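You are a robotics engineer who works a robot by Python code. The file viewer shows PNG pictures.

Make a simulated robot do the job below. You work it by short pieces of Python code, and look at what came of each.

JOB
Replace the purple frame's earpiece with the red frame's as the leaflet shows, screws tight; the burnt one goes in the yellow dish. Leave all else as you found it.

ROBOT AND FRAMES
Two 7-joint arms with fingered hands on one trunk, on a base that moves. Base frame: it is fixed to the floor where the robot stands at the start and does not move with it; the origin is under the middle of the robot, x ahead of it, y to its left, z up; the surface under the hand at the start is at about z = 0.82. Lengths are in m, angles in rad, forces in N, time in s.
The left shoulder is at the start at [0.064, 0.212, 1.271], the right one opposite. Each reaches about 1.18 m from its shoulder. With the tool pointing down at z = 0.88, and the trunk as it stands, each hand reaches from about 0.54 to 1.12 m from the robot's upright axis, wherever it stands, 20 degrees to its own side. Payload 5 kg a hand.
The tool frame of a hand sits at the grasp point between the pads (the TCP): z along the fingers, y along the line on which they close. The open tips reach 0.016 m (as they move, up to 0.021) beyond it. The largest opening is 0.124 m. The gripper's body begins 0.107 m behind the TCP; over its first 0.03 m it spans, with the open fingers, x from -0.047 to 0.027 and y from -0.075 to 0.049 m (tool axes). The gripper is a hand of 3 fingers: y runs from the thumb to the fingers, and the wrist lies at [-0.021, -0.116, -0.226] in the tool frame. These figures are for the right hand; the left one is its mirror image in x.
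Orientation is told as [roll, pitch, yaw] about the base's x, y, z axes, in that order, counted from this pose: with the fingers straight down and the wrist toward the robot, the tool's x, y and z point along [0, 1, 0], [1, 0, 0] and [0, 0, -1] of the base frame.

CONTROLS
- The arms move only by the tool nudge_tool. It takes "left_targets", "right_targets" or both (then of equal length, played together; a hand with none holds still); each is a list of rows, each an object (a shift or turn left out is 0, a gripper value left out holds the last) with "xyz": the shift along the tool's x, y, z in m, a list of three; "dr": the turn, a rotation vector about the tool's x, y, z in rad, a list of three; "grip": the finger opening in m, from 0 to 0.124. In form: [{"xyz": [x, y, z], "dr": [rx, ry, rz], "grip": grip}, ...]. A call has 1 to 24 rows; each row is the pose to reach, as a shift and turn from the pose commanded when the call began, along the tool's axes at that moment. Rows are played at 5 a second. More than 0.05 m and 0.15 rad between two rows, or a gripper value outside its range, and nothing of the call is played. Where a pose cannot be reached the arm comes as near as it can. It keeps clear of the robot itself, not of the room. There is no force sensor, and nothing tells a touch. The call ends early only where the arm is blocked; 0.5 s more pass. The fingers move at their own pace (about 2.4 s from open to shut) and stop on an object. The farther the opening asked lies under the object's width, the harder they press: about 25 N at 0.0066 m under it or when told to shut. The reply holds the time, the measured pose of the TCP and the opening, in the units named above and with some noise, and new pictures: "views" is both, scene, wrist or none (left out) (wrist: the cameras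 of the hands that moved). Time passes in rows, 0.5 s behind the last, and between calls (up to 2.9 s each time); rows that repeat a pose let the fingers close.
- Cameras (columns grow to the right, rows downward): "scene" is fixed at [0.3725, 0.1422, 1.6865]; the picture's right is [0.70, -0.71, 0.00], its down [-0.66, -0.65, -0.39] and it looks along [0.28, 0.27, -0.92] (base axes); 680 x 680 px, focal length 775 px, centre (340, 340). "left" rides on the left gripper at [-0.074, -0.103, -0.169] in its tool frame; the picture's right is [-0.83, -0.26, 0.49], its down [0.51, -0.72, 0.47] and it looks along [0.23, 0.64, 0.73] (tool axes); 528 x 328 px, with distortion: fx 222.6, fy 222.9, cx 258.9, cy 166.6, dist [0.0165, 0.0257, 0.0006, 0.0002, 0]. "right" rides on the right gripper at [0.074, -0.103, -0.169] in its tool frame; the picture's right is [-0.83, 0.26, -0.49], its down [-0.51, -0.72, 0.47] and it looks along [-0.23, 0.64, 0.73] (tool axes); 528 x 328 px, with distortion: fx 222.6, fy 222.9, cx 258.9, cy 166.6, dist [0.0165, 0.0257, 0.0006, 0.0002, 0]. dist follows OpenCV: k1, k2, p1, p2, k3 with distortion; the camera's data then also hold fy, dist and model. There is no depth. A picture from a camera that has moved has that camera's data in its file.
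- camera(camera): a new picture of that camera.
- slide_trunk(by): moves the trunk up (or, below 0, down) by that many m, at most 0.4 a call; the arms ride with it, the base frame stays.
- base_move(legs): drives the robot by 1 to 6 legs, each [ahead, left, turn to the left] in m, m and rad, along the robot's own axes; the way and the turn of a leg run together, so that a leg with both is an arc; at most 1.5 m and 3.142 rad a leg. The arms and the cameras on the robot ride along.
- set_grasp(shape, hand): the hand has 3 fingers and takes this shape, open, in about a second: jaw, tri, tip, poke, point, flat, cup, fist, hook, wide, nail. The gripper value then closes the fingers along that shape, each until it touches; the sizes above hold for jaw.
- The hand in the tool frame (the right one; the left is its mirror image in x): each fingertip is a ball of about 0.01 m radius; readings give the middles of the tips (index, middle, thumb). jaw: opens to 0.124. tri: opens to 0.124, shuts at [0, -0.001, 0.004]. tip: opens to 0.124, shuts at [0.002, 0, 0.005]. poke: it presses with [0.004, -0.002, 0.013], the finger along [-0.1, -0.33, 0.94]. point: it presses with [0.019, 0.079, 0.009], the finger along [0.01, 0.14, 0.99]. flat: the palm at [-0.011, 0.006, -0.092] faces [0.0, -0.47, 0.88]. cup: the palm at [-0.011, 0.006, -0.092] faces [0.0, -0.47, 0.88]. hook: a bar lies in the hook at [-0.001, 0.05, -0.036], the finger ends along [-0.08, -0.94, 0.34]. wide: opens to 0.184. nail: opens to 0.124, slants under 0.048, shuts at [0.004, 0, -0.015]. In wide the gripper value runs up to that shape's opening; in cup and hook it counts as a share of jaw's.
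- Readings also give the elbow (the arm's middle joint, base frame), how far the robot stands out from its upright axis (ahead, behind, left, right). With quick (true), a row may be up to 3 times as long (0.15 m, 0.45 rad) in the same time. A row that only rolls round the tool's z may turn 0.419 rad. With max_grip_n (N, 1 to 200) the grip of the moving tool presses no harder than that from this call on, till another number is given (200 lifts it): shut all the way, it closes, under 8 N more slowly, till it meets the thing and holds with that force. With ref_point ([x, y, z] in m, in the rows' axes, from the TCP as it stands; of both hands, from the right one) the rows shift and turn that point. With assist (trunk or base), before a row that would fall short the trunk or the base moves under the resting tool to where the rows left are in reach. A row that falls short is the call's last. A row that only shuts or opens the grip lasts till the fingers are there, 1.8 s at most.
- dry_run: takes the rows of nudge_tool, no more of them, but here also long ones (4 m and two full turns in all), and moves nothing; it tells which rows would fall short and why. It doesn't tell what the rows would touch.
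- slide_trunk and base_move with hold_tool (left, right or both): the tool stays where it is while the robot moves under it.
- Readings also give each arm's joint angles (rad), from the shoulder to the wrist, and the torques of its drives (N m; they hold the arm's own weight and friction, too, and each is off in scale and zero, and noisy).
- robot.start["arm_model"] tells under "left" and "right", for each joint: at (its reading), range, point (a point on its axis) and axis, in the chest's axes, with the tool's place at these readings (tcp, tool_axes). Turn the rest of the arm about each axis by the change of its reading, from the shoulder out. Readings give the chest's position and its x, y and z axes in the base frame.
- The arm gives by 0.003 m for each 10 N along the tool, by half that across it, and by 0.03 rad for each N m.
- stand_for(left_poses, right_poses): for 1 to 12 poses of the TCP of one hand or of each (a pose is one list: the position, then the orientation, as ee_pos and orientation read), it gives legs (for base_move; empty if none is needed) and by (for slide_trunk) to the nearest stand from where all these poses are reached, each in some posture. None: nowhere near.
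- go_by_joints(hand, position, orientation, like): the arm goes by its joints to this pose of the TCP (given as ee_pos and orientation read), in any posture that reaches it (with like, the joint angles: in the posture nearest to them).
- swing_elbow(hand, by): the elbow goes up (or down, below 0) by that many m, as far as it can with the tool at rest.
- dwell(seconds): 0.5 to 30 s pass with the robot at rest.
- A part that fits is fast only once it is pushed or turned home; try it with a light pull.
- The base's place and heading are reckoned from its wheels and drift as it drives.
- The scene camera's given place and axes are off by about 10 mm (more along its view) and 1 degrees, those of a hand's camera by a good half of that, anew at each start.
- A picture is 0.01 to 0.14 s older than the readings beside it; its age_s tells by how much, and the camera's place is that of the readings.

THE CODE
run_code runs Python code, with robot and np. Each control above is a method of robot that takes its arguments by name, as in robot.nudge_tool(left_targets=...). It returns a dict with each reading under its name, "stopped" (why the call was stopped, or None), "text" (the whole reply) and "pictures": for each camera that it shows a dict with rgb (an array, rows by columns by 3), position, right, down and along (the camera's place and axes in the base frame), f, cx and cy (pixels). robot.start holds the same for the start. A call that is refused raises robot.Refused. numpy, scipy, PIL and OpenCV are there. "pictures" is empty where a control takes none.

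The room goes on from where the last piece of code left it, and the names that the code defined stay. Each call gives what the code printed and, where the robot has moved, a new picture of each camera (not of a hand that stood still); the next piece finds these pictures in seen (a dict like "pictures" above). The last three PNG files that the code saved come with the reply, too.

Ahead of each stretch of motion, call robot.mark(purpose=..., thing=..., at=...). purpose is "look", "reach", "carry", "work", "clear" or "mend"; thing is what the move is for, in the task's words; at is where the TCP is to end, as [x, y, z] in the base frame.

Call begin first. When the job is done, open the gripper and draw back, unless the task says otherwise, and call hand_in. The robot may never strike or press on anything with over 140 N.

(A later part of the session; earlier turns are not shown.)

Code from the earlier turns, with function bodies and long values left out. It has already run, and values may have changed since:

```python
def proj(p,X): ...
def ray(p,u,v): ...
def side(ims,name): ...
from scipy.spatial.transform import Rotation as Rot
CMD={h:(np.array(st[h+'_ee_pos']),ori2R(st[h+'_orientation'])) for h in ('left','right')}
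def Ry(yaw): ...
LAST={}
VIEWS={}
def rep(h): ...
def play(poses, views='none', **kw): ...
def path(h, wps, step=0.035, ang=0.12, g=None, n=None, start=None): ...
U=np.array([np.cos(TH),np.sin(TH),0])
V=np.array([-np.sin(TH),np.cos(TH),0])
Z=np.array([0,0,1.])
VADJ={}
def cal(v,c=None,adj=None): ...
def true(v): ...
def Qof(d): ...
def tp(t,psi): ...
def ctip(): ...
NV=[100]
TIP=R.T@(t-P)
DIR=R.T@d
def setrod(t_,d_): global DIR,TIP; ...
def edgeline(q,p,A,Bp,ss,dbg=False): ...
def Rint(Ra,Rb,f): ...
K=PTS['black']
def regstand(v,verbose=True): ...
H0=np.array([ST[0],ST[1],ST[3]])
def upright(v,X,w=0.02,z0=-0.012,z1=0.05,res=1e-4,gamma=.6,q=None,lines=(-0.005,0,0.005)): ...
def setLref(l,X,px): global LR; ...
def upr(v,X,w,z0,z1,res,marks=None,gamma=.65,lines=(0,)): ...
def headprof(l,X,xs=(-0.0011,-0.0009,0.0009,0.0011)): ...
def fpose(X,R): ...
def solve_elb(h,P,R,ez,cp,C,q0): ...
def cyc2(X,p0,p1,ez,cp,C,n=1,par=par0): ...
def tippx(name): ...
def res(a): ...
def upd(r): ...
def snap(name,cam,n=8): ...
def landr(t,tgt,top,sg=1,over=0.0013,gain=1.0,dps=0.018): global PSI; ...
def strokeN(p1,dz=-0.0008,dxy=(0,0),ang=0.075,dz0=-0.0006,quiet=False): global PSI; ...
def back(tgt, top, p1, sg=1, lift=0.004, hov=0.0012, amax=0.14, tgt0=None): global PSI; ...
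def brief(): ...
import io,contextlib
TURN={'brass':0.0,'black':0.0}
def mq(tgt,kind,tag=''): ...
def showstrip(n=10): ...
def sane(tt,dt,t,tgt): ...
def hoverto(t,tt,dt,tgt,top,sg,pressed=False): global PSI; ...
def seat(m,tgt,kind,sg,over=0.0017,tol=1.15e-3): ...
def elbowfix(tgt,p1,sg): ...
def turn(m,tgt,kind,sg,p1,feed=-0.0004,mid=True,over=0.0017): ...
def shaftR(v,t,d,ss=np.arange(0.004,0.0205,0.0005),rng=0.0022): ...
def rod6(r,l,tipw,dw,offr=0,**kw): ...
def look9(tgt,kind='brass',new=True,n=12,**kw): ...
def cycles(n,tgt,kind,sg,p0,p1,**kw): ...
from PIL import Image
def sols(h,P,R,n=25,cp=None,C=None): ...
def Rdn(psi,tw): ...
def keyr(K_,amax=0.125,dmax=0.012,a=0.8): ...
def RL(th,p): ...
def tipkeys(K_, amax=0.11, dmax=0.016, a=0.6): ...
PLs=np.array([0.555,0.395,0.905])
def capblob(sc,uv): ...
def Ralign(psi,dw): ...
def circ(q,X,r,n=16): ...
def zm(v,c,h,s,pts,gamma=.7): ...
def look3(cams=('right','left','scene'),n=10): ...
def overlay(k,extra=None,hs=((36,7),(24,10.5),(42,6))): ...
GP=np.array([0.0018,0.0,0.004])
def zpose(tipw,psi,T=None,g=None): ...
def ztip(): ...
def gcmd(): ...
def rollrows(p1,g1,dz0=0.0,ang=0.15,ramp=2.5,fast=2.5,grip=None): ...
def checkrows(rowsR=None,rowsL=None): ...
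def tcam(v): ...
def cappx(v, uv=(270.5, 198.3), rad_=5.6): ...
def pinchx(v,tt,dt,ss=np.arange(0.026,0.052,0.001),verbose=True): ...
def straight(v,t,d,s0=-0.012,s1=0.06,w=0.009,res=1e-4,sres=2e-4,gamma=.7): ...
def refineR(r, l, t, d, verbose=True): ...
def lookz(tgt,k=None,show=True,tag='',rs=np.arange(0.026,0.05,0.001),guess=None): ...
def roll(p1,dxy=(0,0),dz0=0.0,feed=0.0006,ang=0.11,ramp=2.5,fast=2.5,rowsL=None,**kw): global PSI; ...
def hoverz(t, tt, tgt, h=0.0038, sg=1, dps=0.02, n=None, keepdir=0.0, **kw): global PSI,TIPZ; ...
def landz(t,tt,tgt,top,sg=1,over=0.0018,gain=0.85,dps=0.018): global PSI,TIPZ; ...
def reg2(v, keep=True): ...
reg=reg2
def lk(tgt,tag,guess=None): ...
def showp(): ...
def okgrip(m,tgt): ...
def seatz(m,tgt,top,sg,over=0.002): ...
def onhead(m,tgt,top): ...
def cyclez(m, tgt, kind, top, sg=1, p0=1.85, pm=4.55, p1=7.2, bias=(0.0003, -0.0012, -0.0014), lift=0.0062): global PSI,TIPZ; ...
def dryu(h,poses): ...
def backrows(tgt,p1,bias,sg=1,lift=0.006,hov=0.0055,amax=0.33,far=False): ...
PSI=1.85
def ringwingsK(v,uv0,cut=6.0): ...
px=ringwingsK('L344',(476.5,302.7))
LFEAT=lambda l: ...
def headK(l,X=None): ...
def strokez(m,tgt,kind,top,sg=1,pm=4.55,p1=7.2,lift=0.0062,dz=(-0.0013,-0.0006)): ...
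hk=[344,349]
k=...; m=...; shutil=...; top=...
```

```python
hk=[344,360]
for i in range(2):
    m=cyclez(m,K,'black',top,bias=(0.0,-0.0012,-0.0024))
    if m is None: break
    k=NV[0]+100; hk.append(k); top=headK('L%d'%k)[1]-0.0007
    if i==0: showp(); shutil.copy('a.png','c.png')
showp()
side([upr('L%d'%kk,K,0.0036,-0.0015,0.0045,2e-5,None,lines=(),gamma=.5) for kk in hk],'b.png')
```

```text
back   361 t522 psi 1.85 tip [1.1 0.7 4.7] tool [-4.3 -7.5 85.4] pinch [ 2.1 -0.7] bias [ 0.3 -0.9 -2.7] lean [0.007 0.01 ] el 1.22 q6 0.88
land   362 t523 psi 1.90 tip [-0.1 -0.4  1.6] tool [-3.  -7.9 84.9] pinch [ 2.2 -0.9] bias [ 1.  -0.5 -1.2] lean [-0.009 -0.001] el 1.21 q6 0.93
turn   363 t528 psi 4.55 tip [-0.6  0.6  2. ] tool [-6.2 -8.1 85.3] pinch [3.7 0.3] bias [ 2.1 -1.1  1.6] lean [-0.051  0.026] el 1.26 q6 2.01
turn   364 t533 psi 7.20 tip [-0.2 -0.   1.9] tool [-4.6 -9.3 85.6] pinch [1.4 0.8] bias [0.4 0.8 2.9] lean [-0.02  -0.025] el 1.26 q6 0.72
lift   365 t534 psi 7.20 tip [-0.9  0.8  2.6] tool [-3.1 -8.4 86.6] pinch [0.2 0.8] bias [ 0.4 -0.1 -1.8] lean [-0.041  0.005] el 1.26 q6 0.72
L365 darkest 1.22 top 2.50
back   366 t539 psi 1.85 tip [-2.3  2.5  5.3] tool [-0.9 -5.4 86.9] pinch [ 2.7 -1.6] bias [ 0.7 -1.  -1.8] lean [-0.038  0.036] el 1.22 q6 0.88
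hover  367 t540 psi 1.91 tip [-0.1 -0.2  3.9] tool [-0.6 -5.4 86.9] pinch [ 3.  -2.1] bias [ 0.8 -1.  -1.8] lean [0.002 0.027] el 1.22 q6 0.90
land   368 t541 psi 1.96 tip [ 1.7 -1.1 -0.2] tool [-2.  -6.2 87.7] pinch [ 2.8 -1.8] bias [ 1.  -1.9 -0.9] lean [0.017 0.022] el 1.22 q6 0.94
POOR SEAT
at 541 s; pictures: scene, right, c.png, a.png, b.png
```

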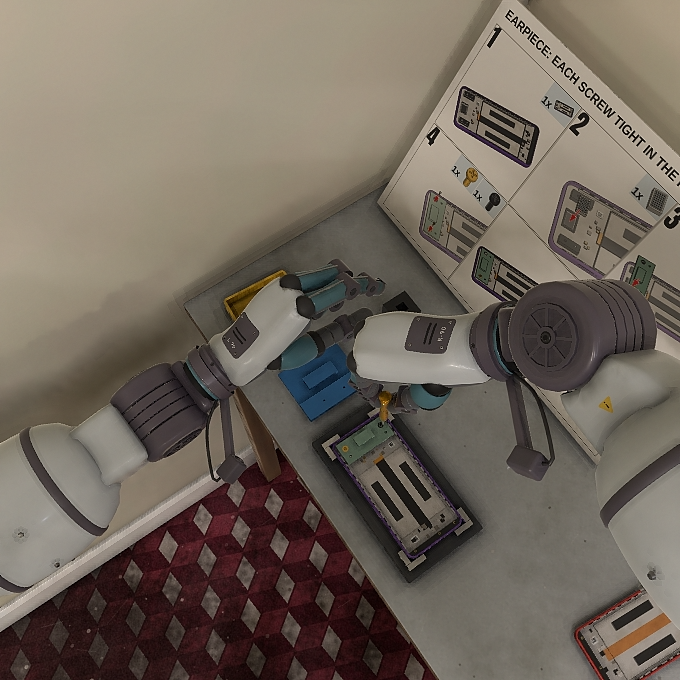

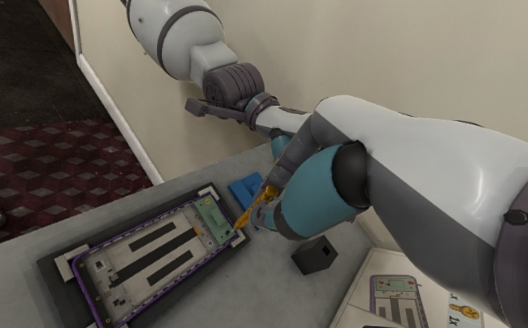

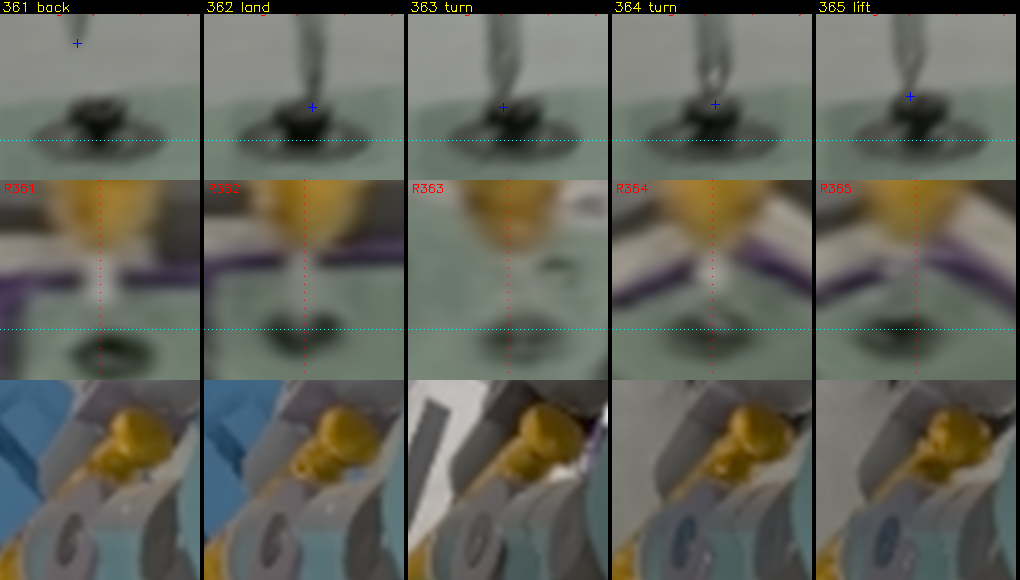

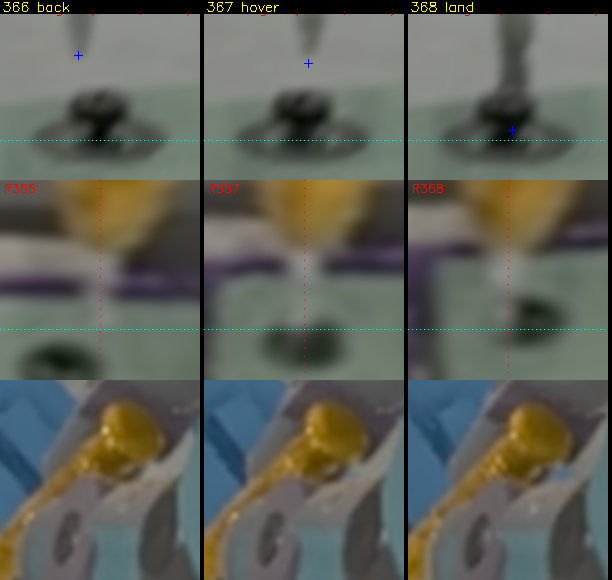

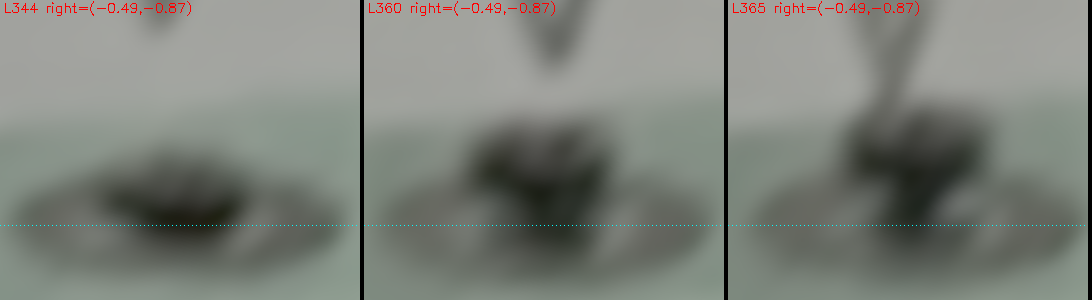

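```python
ks=(344,355,361,366,368)
ims=[zm('R%d'%kk,(258,207),26,5.5,proj(tcam('R%d'%kk),np.array([[0.002,0,0.004]]))) for kk in ks]
im2=[upright('L%d'%kk,K+[0,0,0.088],w=0.02,z0=-0.025,z1=0.035,res=1.4e-4,lines=(0,)) for kk in ks]
Image.fromarray(np.vstack([np.hstack([i[:,:286] for i in ims]),np.hstack([i[:,:286] for i in im2])])).save('a.png'); print(LAST['right_fingertips'])
```

```text
[[0.0026, 0.0077, 0.0048], [-0.013, -0.0029, -0.0706], [0.001, -0.0104, 0.0028]]
at 541 s; pictures: a.png
```

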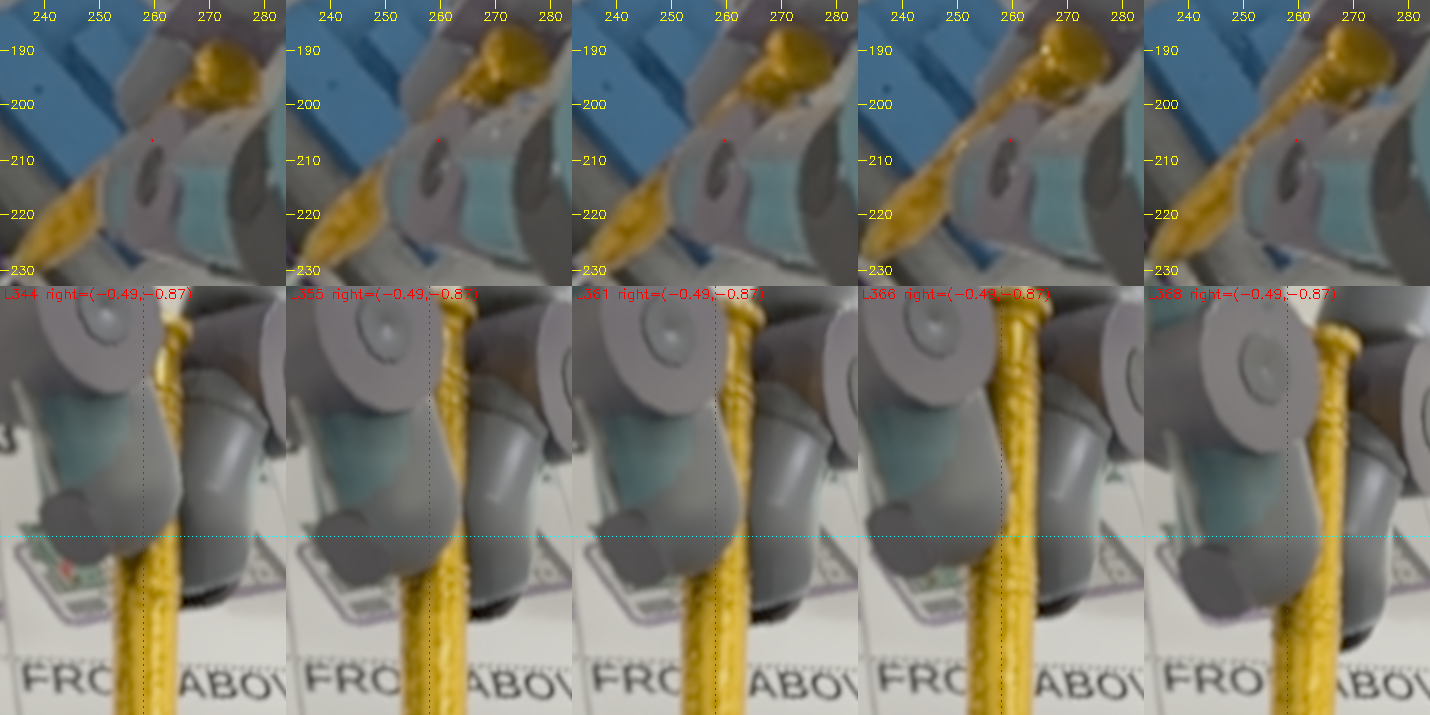

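```python
ks=(355,361,366,367,368)
for kk in ks: headK('L%d'%kk)
ims=[upr('L%d'%kk,K,0.0036,-0.0015,0.0035,2.5e-5,None,lines=(0,),gamma=.5) for kk in ks]
side(ims,'b.png')
tt=np.array([-0.0016,-0.0058,0.0872]); P0,R0_=CMD['right']; c=P0+R0_@tt; print(np.round((c-K)*1e3,1))
GPn=np.array([0.0042,0,0.004]); dn=tt-GPn; dn/=np.linalg.norm(dn); D0_=DIR.copy()
ks_=tipkeys([(c,PSI,0),(c+[0,0,0.008],PSI,0),(c+[0.012,0,0.028],PSI-0.02,0.4),(np.array([0.65,0.32,0.888]),1.87,1),(H0+[0,0,0.0095],1.8,1)],dmax=0.015)
rowsR=[]
for x in ks_:
    dd=D0_+(dn-D0_)*x[4]; dd/=np.linalg.norm(dd); R=Ry(x[3])@Qof(dd); rowsR.append((x[:3]-R@tt,R,None))
rl=path('left',[(PLs,CMD['left'][1])],n=8); rowsL=rl+[rl[-1]]*(len(rowsR)-len(rl))
print(len(rowsR),np.round(ks_[:4,:3]-K,4).tolist()); checkrows(rowsR,rowsL); print(dryu('right',rowsR+[(rowsR[-1][0]-[0,0,0.05],rowsR[-1][1])]))
```

```text
L355 darkest 0.62 top 2.08
L361 darkest 1.02 top 2.34
L366 darkest 1.26 top 2.56
L367 darkest 1.28 top 2.60
L368 darkest 1.20 top 2.42
[0.2 1.  1.2]
13 [[0.0002, 0.001, 0.0095], [0.0037, 0.001, 0.0196], [0.0116, 0.001, 0.0288], [0.0204, 0.0028, 0.034]]
hands 0.051 room R [0.109 0.286 0.116] L [0.048 0.587 0.033] err 0.000 0.000 end R [ 1.92 -0.08 -1.63  0.89 -0.97  1.08  2.15  1.23] L [-0.01  0.59  0.15  2.04  0.37  0.25  0.46  0.89]
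every row is in reach
at 541 s; pictures: scene, b.png
```

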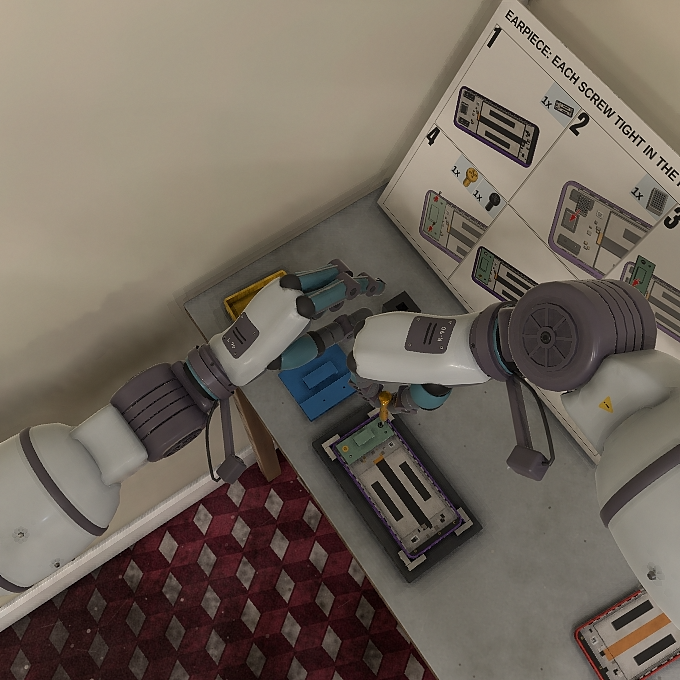

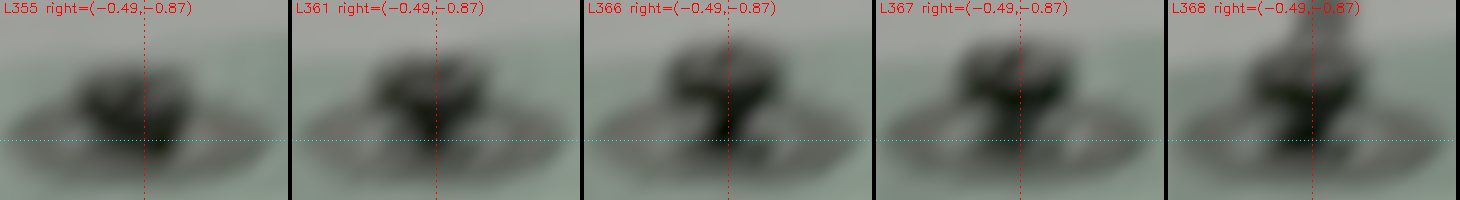

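```python
robot.mark(purpose='mend',thing='screwdriver',at=[float(x) for x in rowsR[-1][0]])
r=play({'right':rowsR,'left':rowsL}); setrod(tt,dn); TIPZ=TIP.copy(); PSI=1.8; rep('right'); rep('left')
def lookH(k=None,s0=0.026,guess=None):
    if k is None: k=look3(n=10)
    r,l,sc='R%d'%k,'L%d'%k,'S%d'%k
    with contextlib.redirect_stdout(io.StringIO()) as f_: reg(r); VADJ[l]=VADJ['L309'].copy(); regstand(l); VADJ[sc]=np.zeros(6)
    P,R=true(r); t,d=(P+R@TIP,R@DIR) if guess is None else guess; qr,ql,qs=cal(r),cal(l),cal(sc)
    for it in range(3):
        pl=[edgeline(ql,VIEWS[l],t,t-d,np.arange(s0,0.072,0.001)),edgeline(qr,VIEWS[r],t,t-d,np.arange(s0,max(0.05,s0+0.014),0.001)),edgeline(qs,VIEWS[sc],t,t-d,np.arange(s0,0.066,0.001))]
        G=P+R@GP; res=[]
        def fit(s,w):
            X=t-s*d; A=np.array([p[0]*x for p,x in zip(pl,w)]+[d]); b=np.array([p[1]*x for p,x in zip(pl,w)]+[d@X]); Y=np.linalg.lstsq(A,b,rcond=None)[0]; res.append([p[0]@Y-p[1] for p in pl]); return Y
        a=fit(0.036,(1,1,1)); b=fit(0.066,(1,0.3,1)); d=(a-b)/np.linalg.norm(a-b); t=a+0.036*d
    tt_=R.T@(t-P); sh=t-0.0275*d
    print(k,f_.getvalue().replace('\n',' ')[-95:],'\n  tip-hole',np.round((t-H0)*1e3,1),'shoulder',np.round((sh-H0)*1e3,1),'lean',np.round(d[:2],3),'tool',np.round(tt_*1e3,1),'res',np.round(np.array(res)*1e3,1).tolist())
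    hole=[H0+0.00535*(a*U+b*V) for a in(-1,1) for b in(-1,1)]; X=np.array([t-s*d for s in(0,.01,.02,.03,.04,.05,.06)]+hole)
    side([zm(r,np.round(proj(qr,sh)),24,11,proj(qr,X)),upr(l,H0,0.014,-0.006,0.047,1e-4,X[:6]),zm(sc,np.round(proj(qs,sh)),24,11,proj(qs,X))],'a.png'); return t,d,tt_
t,d,tt=lookH()
```

```text
right t 544.0 pos [0.6981 0.3571 0.9688] ori [0.075, -0.073, 1.794] err mm [ 1.2 -1.2 -0.3] rot mrad [ 2.  6. -3.] gap 0.0007 elbow [0.486, -0.1071, 1.2253] 
   q [1.922, -0.08, -1.627, 0.878, -0.969, 1.084, 2.149] tau [49.25, -0.34, 15.75, -0.69, 1.38, -0.41, 0.2] stopped None
left t 544.0 pos [0.5569 0.3931 0.9051] ori [-0.537, -1.135, 0.249] err mm [ 1.9 -1.9  0.1] rot mrad [4. 6. 3.] gap 0.0255 elbow [-0.1225, 0.5086, 0.8908] 
   q [-0.002, 0.586, 0.148, 2.04, 0.37, 0.229, 0.456] tau [4.97, 18.77, 9.24, 14.98, 0.23, 1.86, 0.06] stopped None
369  n 8 rms 0.13 [-1.1  0.5 -1.7  0.2 -0.3  0.2] L369 46 rms 0.37 [-0.1  0.8  0.2  0.1  0.   0.2]  
  tip-hole [ 1.7 -2.5  7.3] shoulder [ 1.  -1.9 34.8] lean [ 0.026 -0.022] tool [-3.1 -7.3 86.9] res [[-0.2, -0.2, 0.3], [-0.0, -0.1, 0.0]]
at 544 s; pictures: scene, right, left, a.png
```

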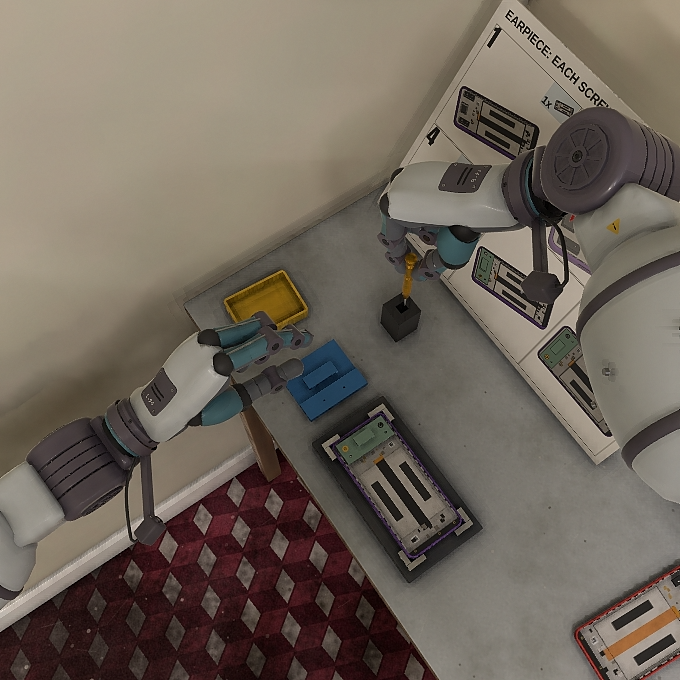

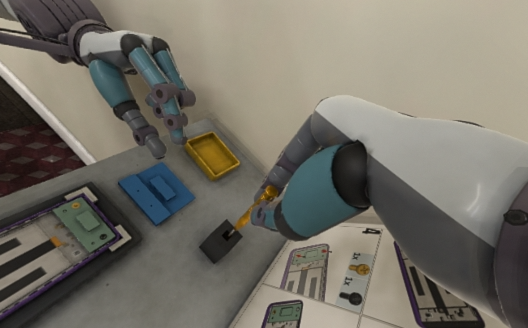

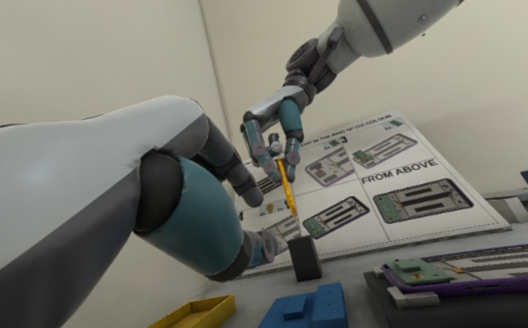

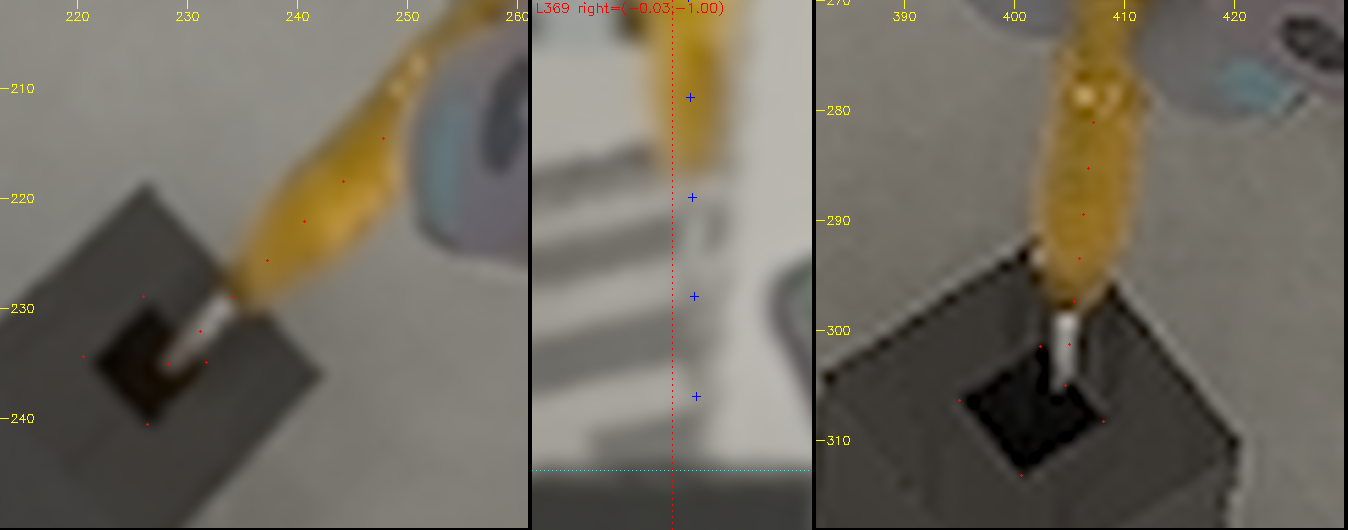

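```python
def movesh(t,d,goal,fs,gain=1.0,plumb=0.8):
    # move so that the shoulder (27.5 mm above the tip) goes to goal and the driver becomes plumb
    P0,R0_=CMD['right']; k=NV[0]+100; P,R=true('R%d'%k); sh=t-0.0275*d; st=R.T@(sh-P); c=P0+R0_@st
    ax=np.cross(d,[0,0,-1.]); R1=Rot.from_rotvec(ax*plumb).as_matrix()@R0_; e=goal-sh; e[:2]*=gain; rows=[]
    for fx,fz in fs: Rr=Rint(R0_,R1,fx); rows.append((c+np.r_[e[:2]*fx,e[2]*fz]-Rr@st,Rr,None))
    setrod(R.T@(t-P),R.T@d); return rows
rows=movesh(t,d,H0+[0,0,0.004],((0.7,0.05),(1,0.2),(1,0.48),(1,0.78),(1,0.95),(1,1)))
robot.mark(purpose='mend',thing='screwdriver',at=[float(x) for x in rows[-1][0]])
r=play({'right':rows}); rep('right'); t,d,tt=lookH(s0=0.03)
```

```text
right t 545.5 pos [0.6984 0.3556 0.9372] ori [0.089, -0.091, 1.793] err mm [ 1.2 -3.5 -1. ] rot mrad [-1.  3. -3.] gap 0.0007 elbow [0.4848, -0.1032, 1.2038] 
   q [1.876, -0.089, -1.625, 0.845, -0.963, 1.075, 2.105] tau [49.23, -0.37, 16.12, -0.76, 1.26, -0.35, 0.23] stopped None
370  n 8 rms 0.09 [ 0.5  0.1 -0.7 -0.2 -1.   0.1] L370 45 rms 0.40 [-0.1  0.7  0.5  0.  -0.   0.1]  
  tip-hole [  1.4  -0.9 -22.6] shoulder [ 1.2 -1.   4.9] lean [0.009 0.004] tool [-3.4 -6.9 87. ] res [[-0.1, -0.1, 0.2], [-0.0, -0.4, 0.1]]
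at 545 s; pictures: scene, right, a.png
```

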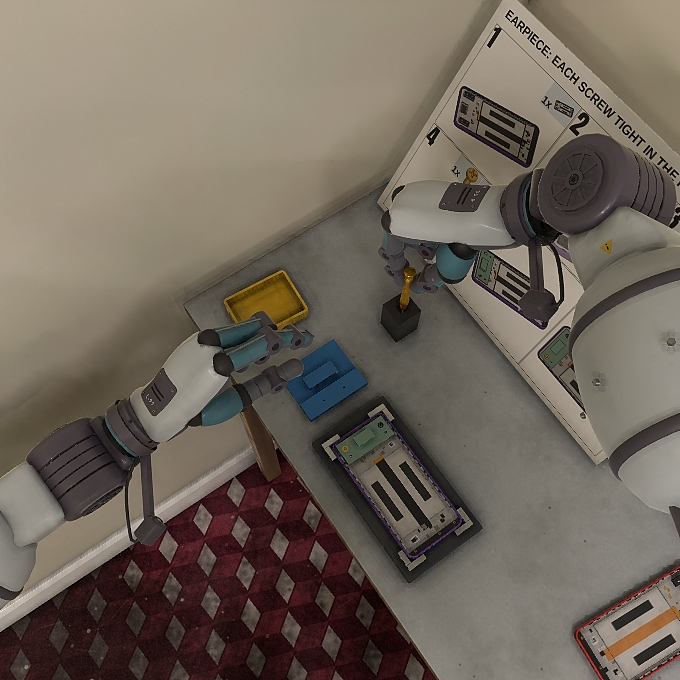

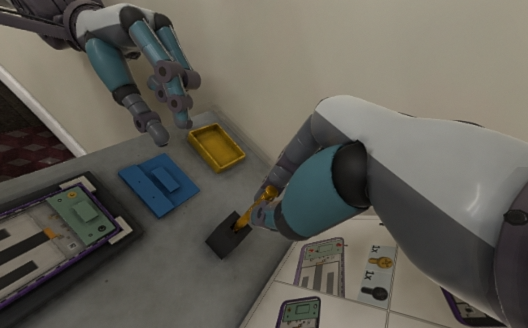

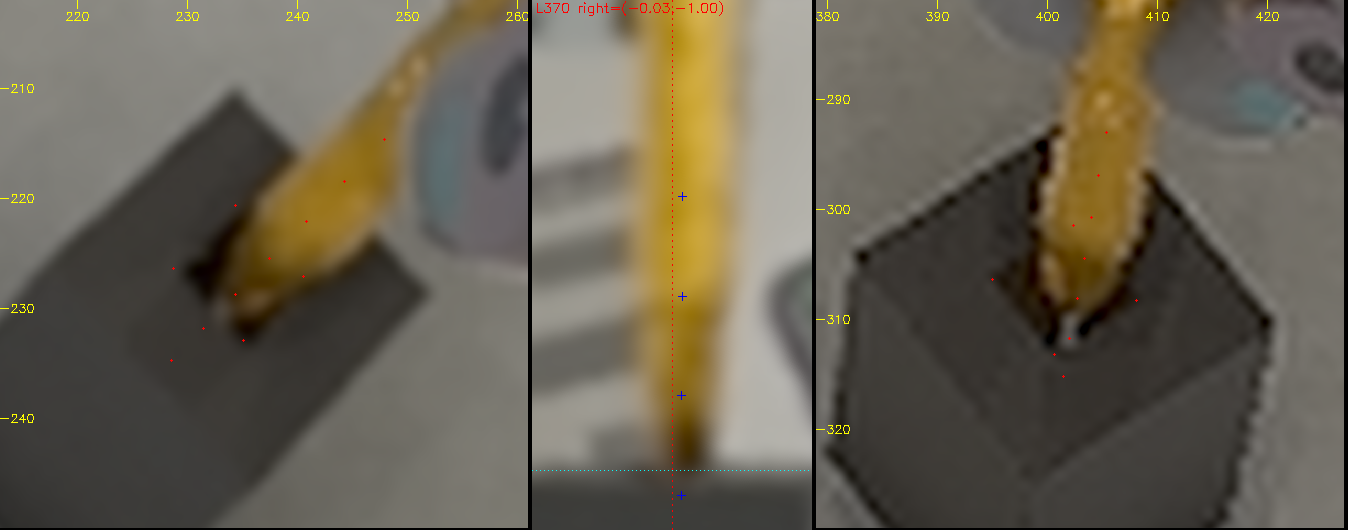

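```python
rows=movesh(t,d,H0+[0,0,-0.0045],((1,0.1),(1,0.35),(1,0.68),(1,1)),plumb=0)
r=play({'right':rows}); rep('right'); t,d,tt=lookH(s0=0.039)
side([zm('R%d'%kk,(258,207),26,7,proj(tcam('R%d'%kk),np.array([[0.002,0,0.004]]))) for kk in (368,370,NV[0]+100)],'b.png')
```

```text
right t 546.8 pos [0.6961 0.3577 0.9302] ori [0.089, -0.091, 1.793] err mm [ 0.1 -2.4  1.4] rot mrad [-1.  3. -3.] gap 0.0007 elbow [0.4795, -0.0984, 1.1978] 
   q [1.866, -0.094, -1.627, 0.834, -0.967, 1.072, 2.098] tau [48.67, -1.8, 13.68, 0.72, 1.22, 0.07, 0.36] stopped None
371  n 9 rms 0.11 [ 0.3  0.5 -1.6  0.1 -0.5 -0.2] L371 46 rms 0.51 [-0.2  0.6  0.4  0.   0.   0.1]  
  tip-hole [  0.7   0.8 -31.2] shoulder [ 0.4  0.6 -3.7] lean [0.011 0.006] tool [-3.3 -6.6 87. ] res [[-0.2, -0.2, 0.3], [0.0, 0.1, -0.0]]
at 547 s; pictures: scene, right, a.png, b.png
```

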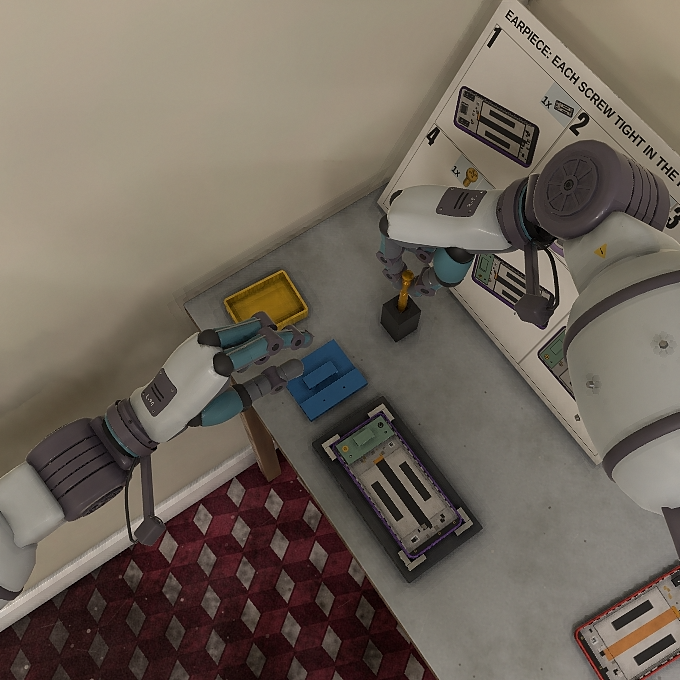

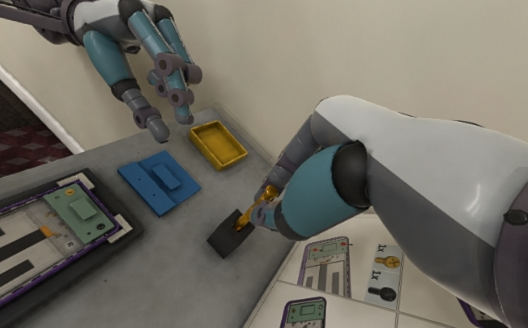

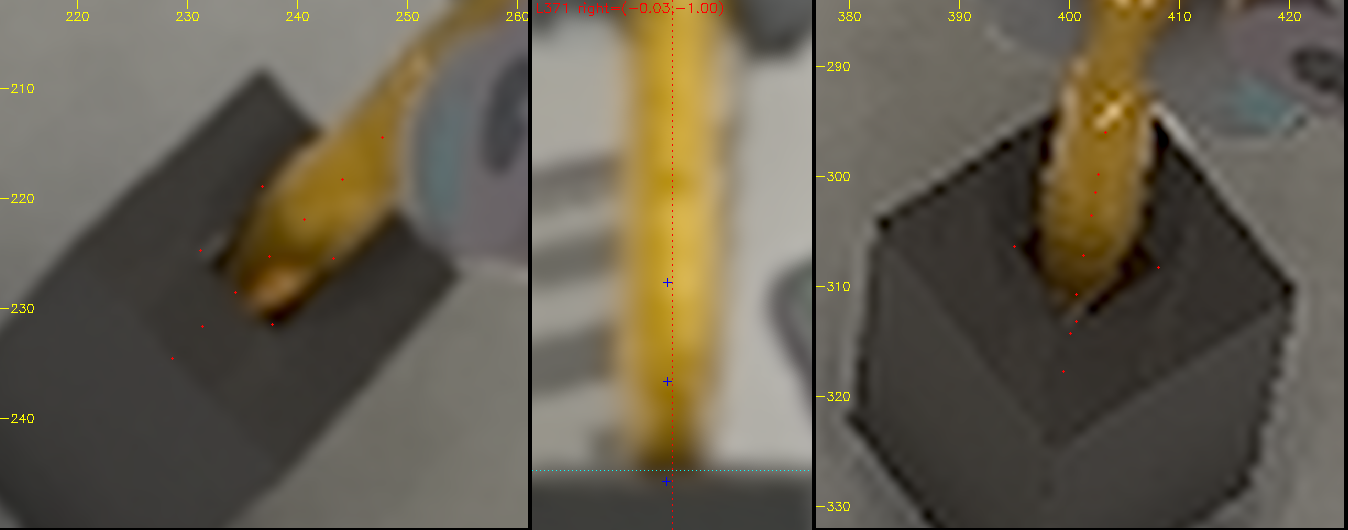

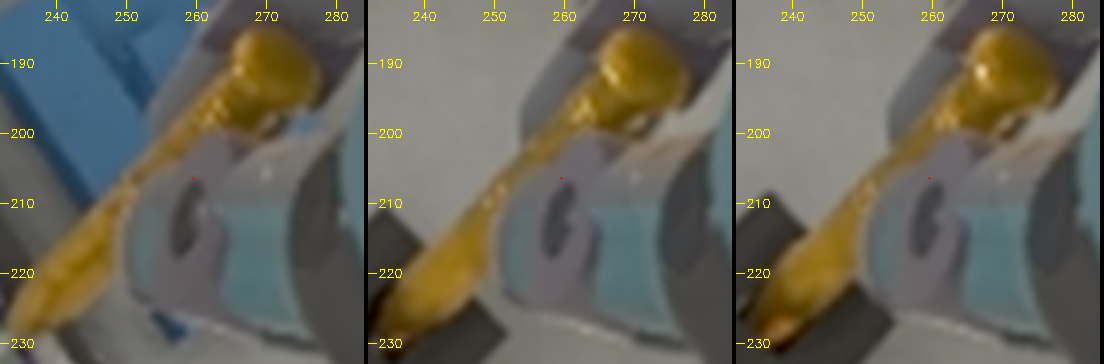

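```python
P0,R0_=CMD['right']; e=np.array([-0.0003,-0.0005,0])
P1=P0+e+[0,0,-0.0078]
Rg=Ry(1.8)@Qof(np.array([0.0,-0.06,0.998])); 
rows=[(P0+e+[0,0,-0.004],R0_,None),(P1,R0_,None),(P1,R0_,0.02)]
P2=P1+np.array([-0.0025,0.0,0.010])
rows+=[(P1+(P2-P1)*f,Rint(R0_,Rg,f),0.02) for f in(0.3,0.7,1)]
robot.mark(purpose='mend',thing='screwdriver',at=[float(x) for x in P2])
r=play({'right':rows}); rep('right'); print(LAST['right_fingertips'])
def standrod(k=None,t0=None,d0=None):
    # the driver standing free in its stand: line, cap and place between the fingertips
    if k is None: k=look3(n=10)
    r,l,sc='R%d'%k,'L%d'%k,'S%d'%k
    with contextlib.redirect_stdout(io.StringIO()) as f_: reg(r); VADJ[l]=VADJ['L309'].copy(); regstand(l); VADJ[sc]=np.zeros(6)
    t=H0-[0,0,0.0386] if t0 is None else t0; d=-Z if d0 is None else d0; qr,ql,qs=cal(r),cal(l),cal(sc)
    for it in range(4):
        pl=[edgeline(ql,VIEWS[l],t,t-d,np.arange(0.044,0.082,0.001)),edgeline(qr,VIEWS[r],t,t-d,np.arange(0.046,0.066,0.001)),edgeline(qs,VIEWS[sc],t,t-d,np.arange(0.048,0.085,0.001))]; res=[]
        def fit(s,w):
            X=t-s*d; A=np.array([p[0]*x for p,x in zip(pl,w)]+[d]); b=np.array([p[1]*x for p,x in zip(pl,w)]+[d@X]); Y=np.linalg.lstsq(A,b,rcond=None)[0]; res.append([p[0]@Y-p[1] for p in pl]); return Y
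        a=fit(0.05,(1,1,1)); b=fit(0.08,(1,0.2,1)); d=(a-b)/np.linalg.norm(a-b); t=a+0.05*d
    P,R=true(r); tt_,dt=R.T@(t-P),R.T@d; g=tt_+dt*(0.004-tt_[2])/dt[2]
    print(k,'tip-hole',np.round((t-H0)*1e3,1),'lean',np.round(d[:2],3),'tool tip',np.round(tt_*1e3,1),'at pinch',np.round(g[:2]*1e3,2),'res',np.round(np.array(res)*1e3,1).tolist(),np.round(VADJ[r][:3]*1e3,1))
    X=np.array([t-s*d for s in np.r_[np.arange(0.04,0.111,0.01),0.113]]); F=[P+R@np.array(LAST['right_fingertips'][i]) for i in(0,2)]; ims=[]
    for v,h,s in((r,32,8),(l,26,10),(sc,32,8)):
        q=cal(v); ims.append(zm(v,np.round(proj(q,t-0.088*d)),h,s,np.vstack([proj(q,X)]+[circ(q,f,rr) for f,rr in zip(F,(0.0087,0.0098))])))
    side(ims,'a.png'); return t,d,tt_,dt
t,d,tt,dt=standrod()
```

```text
right t 549.2 pos [0.6944 0.3586 0.9304] ori [0.007, -0.063, 1.799] err mm [ 1.2 -1.  -0.6] rot mrad [-2.  7. -1.] gap 0.0194 elbow [0.4848, -0.1175, 1.2053] 
   q [1.892, -0.058, -1.662, 0.946, -1.025, 0.983, 2.142] tau [48.87, -1.66, 16.84, -0.41, 1.29, -0.15, 0.22] stopped None
[[0.0018, 0.0201, 0.0056], [-0.0133, -0.0036, -0.0573], [-0.0002, -0.0207, 0.0039]]
372 tip-hole [  2.3   1.7 -38.2] lean [0.108 0.075] tool tip [-0.8 -4.4 95.9] at pinch [10.93 -3.14] res [[-0.1, -0.1, 0.1], [-0.1, -1.4, 0.1]] [ 0.4 -0.8 -0.4]
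at 549 s; pictures: scene, right, a.png
```

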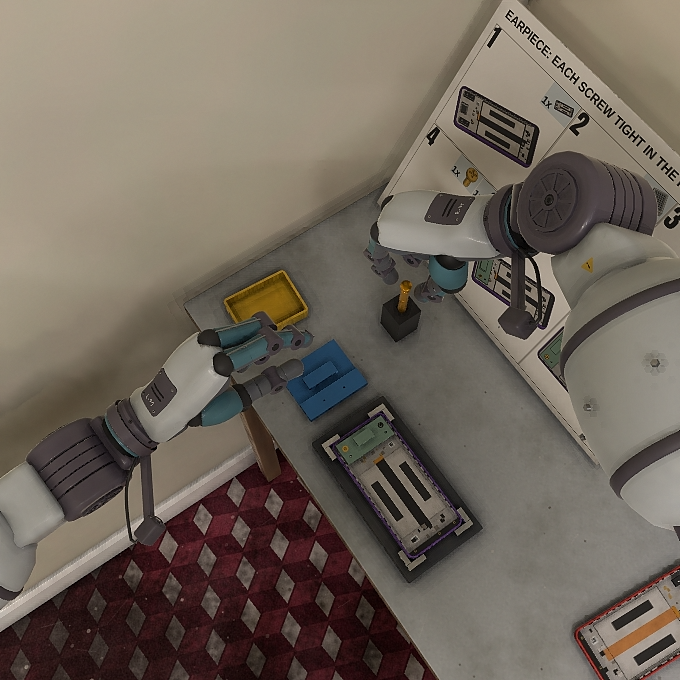

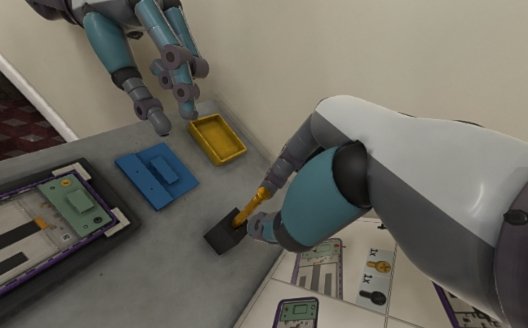

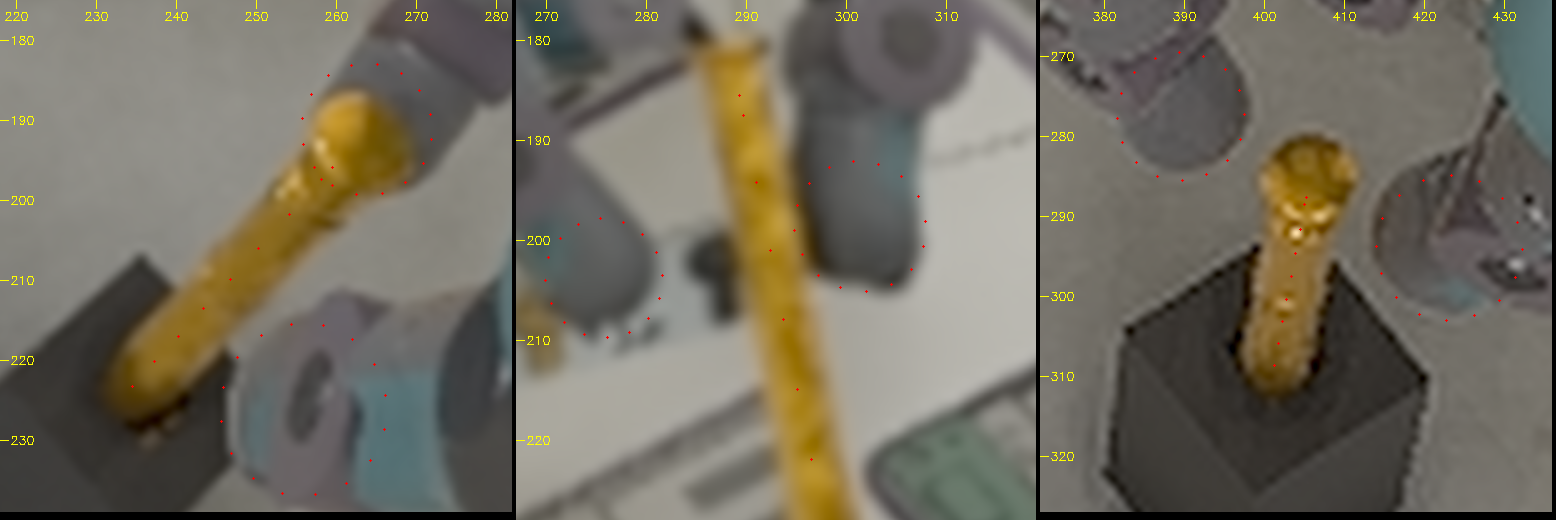

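```python
def trin(obs):
    A=np.zeros((3,3)); b=np.zeros(3)
    for v,uv,w in obs:
        q=cal(v); r_=ray(q,*uv); r_=r_/np.linalg.norm(r_); M=(np.eye(3)-np.outer(r_,r_))*w; A+=M; b+=M@q['position']
    X=np.linalg.solve(A,b); print(np.round(X,4),[np.round(proj(cal(v),X)-uv,2).tolist() for v,uv,w in obs]); return X
CAPW=trin([('R372',np.array([263.3,193.0]),1),('L372',np.array([288.3,180.8]),0.6),('S372',np.array([405.5,285.3]),1)])
M=t-0.05*d; DW=(M-CAPW)/np.linalg.norm(M-CAPW); print(DW,np.round((CAPW+0.113*DW-H0)*1e3,1))
Rg=Ralign(1.8,DW)@Qof(np.array([0.0,-0.035,0.9994])); G=CAPW+0.019*DW; Pg=G-Rg@np.array([0.0012,-0.0003,0.004])
P,R=true('R372'); bias=P-CMD['right'][0]; print(np.round(bias*1e3,1),np.round(R.T@(G-P)*1e3,1))
rows=path('right',[(Pg-bias,Rg)],n=4,g=0.018); print(dryu('right',rows))
for p,Rr,g in rows: print(np.round(Rr.T@(CAPW-p-bias)*1e3,1),np.round(Rr.T@(G-p-bias)*1e3,1))
```

```text
[0.6823 0.3505 0.9531] [[-0.33, -0.26], [-0.01, 0.09], [0.28, -0.23]]
[ 0.1021  0.0727 -0.9921] [  1.3   1.1 -31.3]
[ 1.6 -1.9 -0.9] [11.7 -3.  -4.3]
every row is in reach
[ 11.   -2.  -21.7] [ 9.3 -2.4 -2.8]
[  7.3  -1.1 -19.4] [ 6.2 -1.6 -0.5]
[  3.7  -0.3 -17. ] [ 3.3 -0.8  2. ]
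[  1.2   0.4 -15. ] [ 1.2 -0.3  4. ]
at 549 s; pictures: scene
```

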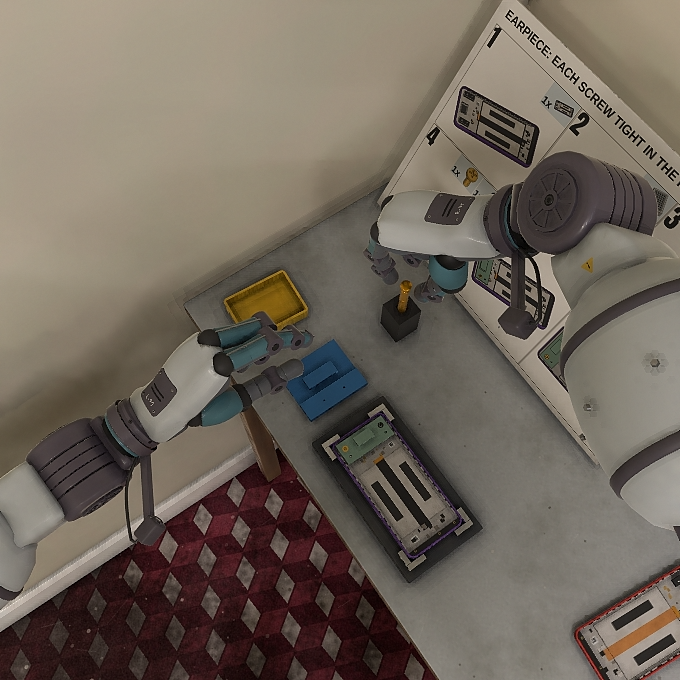

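```python
Pg=G-Rg@np.array([0.0016,0.0005,0.004]); rows=path('right',[(Pg-bias,Rg)],n=5,g=0.019)
robot.mark(purpose='reach',thing='screwdriver',at=[float(x) for x in Pg])
r=play({'right':rows}); rep('right')
t,d,tt,dt=standrod(t0=CAPW+0.113*DW,d0=DW); k=NV[0]+100; P,R=true('R%d'%k); print('cap',np.round(R.T@(CAPW-P)*1e3,1),'G',np.round(R.T@(G-P)*1e3,1),LAST['right_fingertips'])
```

```text
right t 550.6 pos [0.6865 0.3523 0.9387] ori [-0.116, -0.086, 1.808] err mm [ 2.6 -0.9 -0.5] rot mrad [4. 2. 1.] gap 0.0194 elbow [0.4898, -0.1582, 1.2179] 
   q [1.916, 0.031, -1.686, 1.14, -1.105, 0.829, 2.194] tau [48.06, -0.44, 18.48, 0.25, 1.14, -0.47, 0.23] stopped None
373 tip-hole [  1.2   1.  -31.4] lean [0.098 0.071] tool tip [ 2.4 -3.  97.1] at pinch [1.85 0.88] res [[-0.1, -0.1, 0.1], [-0.0, -1.0, 0.1]] [ 0.  -0.5 -1.6]
cap [  2.    1.6 -15.8] G [2.1 0.9 3.2] [[0.0018, 0.0201, 0.0056], [-0.0133, -0.0036, -0.0573], [-0.0002, -0.0207, 0.0039]]
at 551 s; pictures: scene, right, a.png
```

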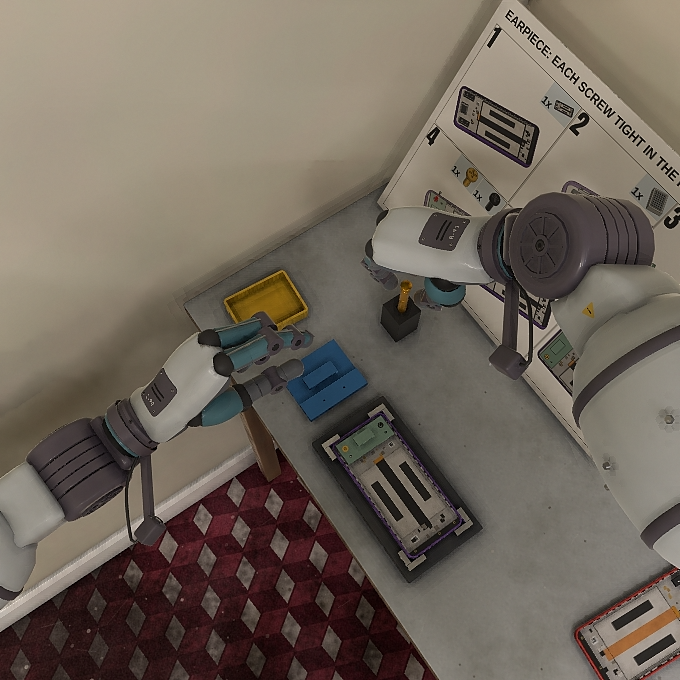

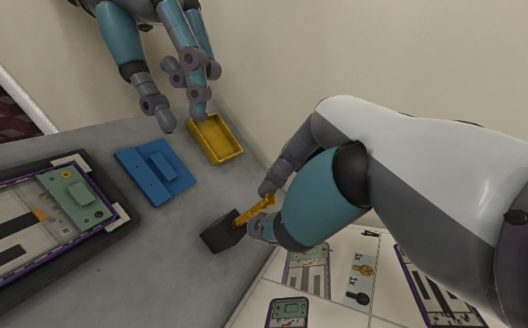

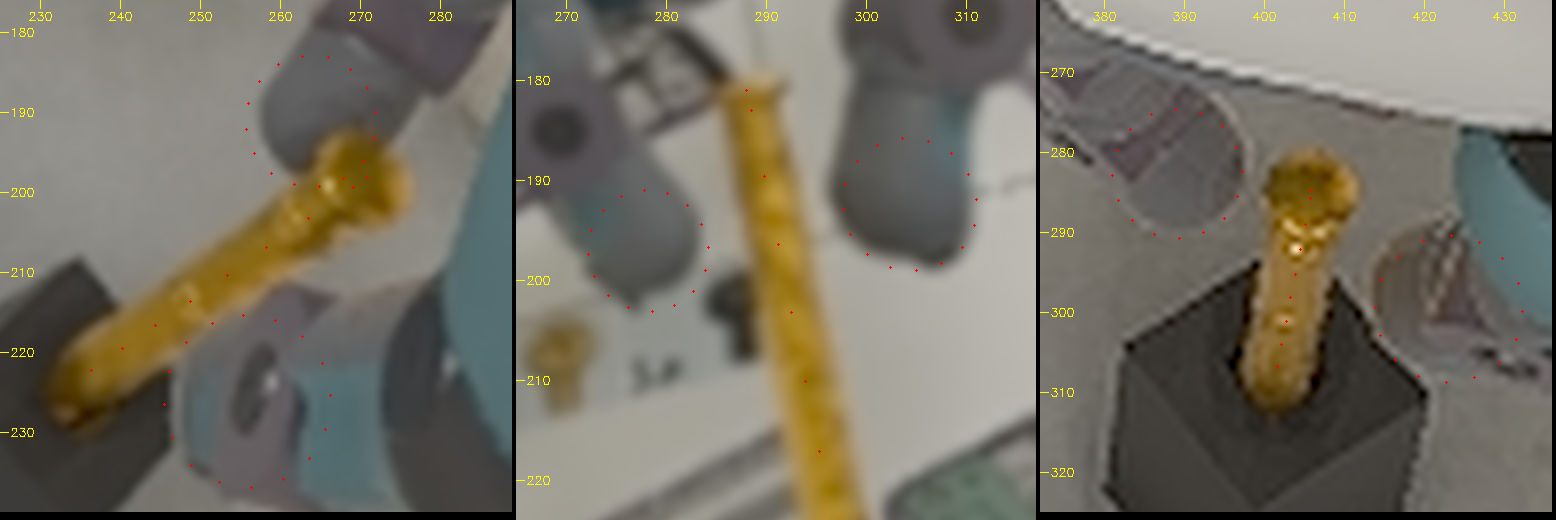

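```python
r=play({'right':[(CMD['right'][0],CMD['right'][1],0.0)]},max_grip_n=12); rep('right'); print(LAST['right_fingertips'])
t,d,tt,dt=standrod(t0=t,d0=d); k=NV[0]+100
side([zm('R%d'%kk,(258,207),26,8,proj(tcam('R%d'%kk),np.array([[0.002,0,0.004]]))) for kk in (311,317,k)],'b.png')
```

```text
right t 552.1 pos [0.6862 0.3527 0.9391] ori [-0.115, -0.086, 1.81] err mm [ 2.3 -0.5 -0.1] rot mrad [3. 2. 3.] gap 0.0075 elbow [0.4898, -0.1582, 1.2179] 
   q [1.916, 0.031, -1.686, 1.14, -1.103, 0.831, 2.192] tau [48.54, 0.29, 18.27, -0.76, 1.07, -0.74, 0.3] stopped None
[[0.0031, 0.0125, 0.0049], [-0.0123, -0.0038, -0.0644], [-0.0001, -0.0109, 0.0025]]
374 tip-hole [  4.3   1.3 -31. ] lean [0.151 0.053] tool tip [-0.9 -3.8 97.8] at pinch [3.22 2.75] res [[-0.1, -0.2, 0.2], [-0.0, -1.4, 0.1]] [ 0.2 -0.2 -0.9]
at 552 s; pictures: scene, right, a.png, b.png
```

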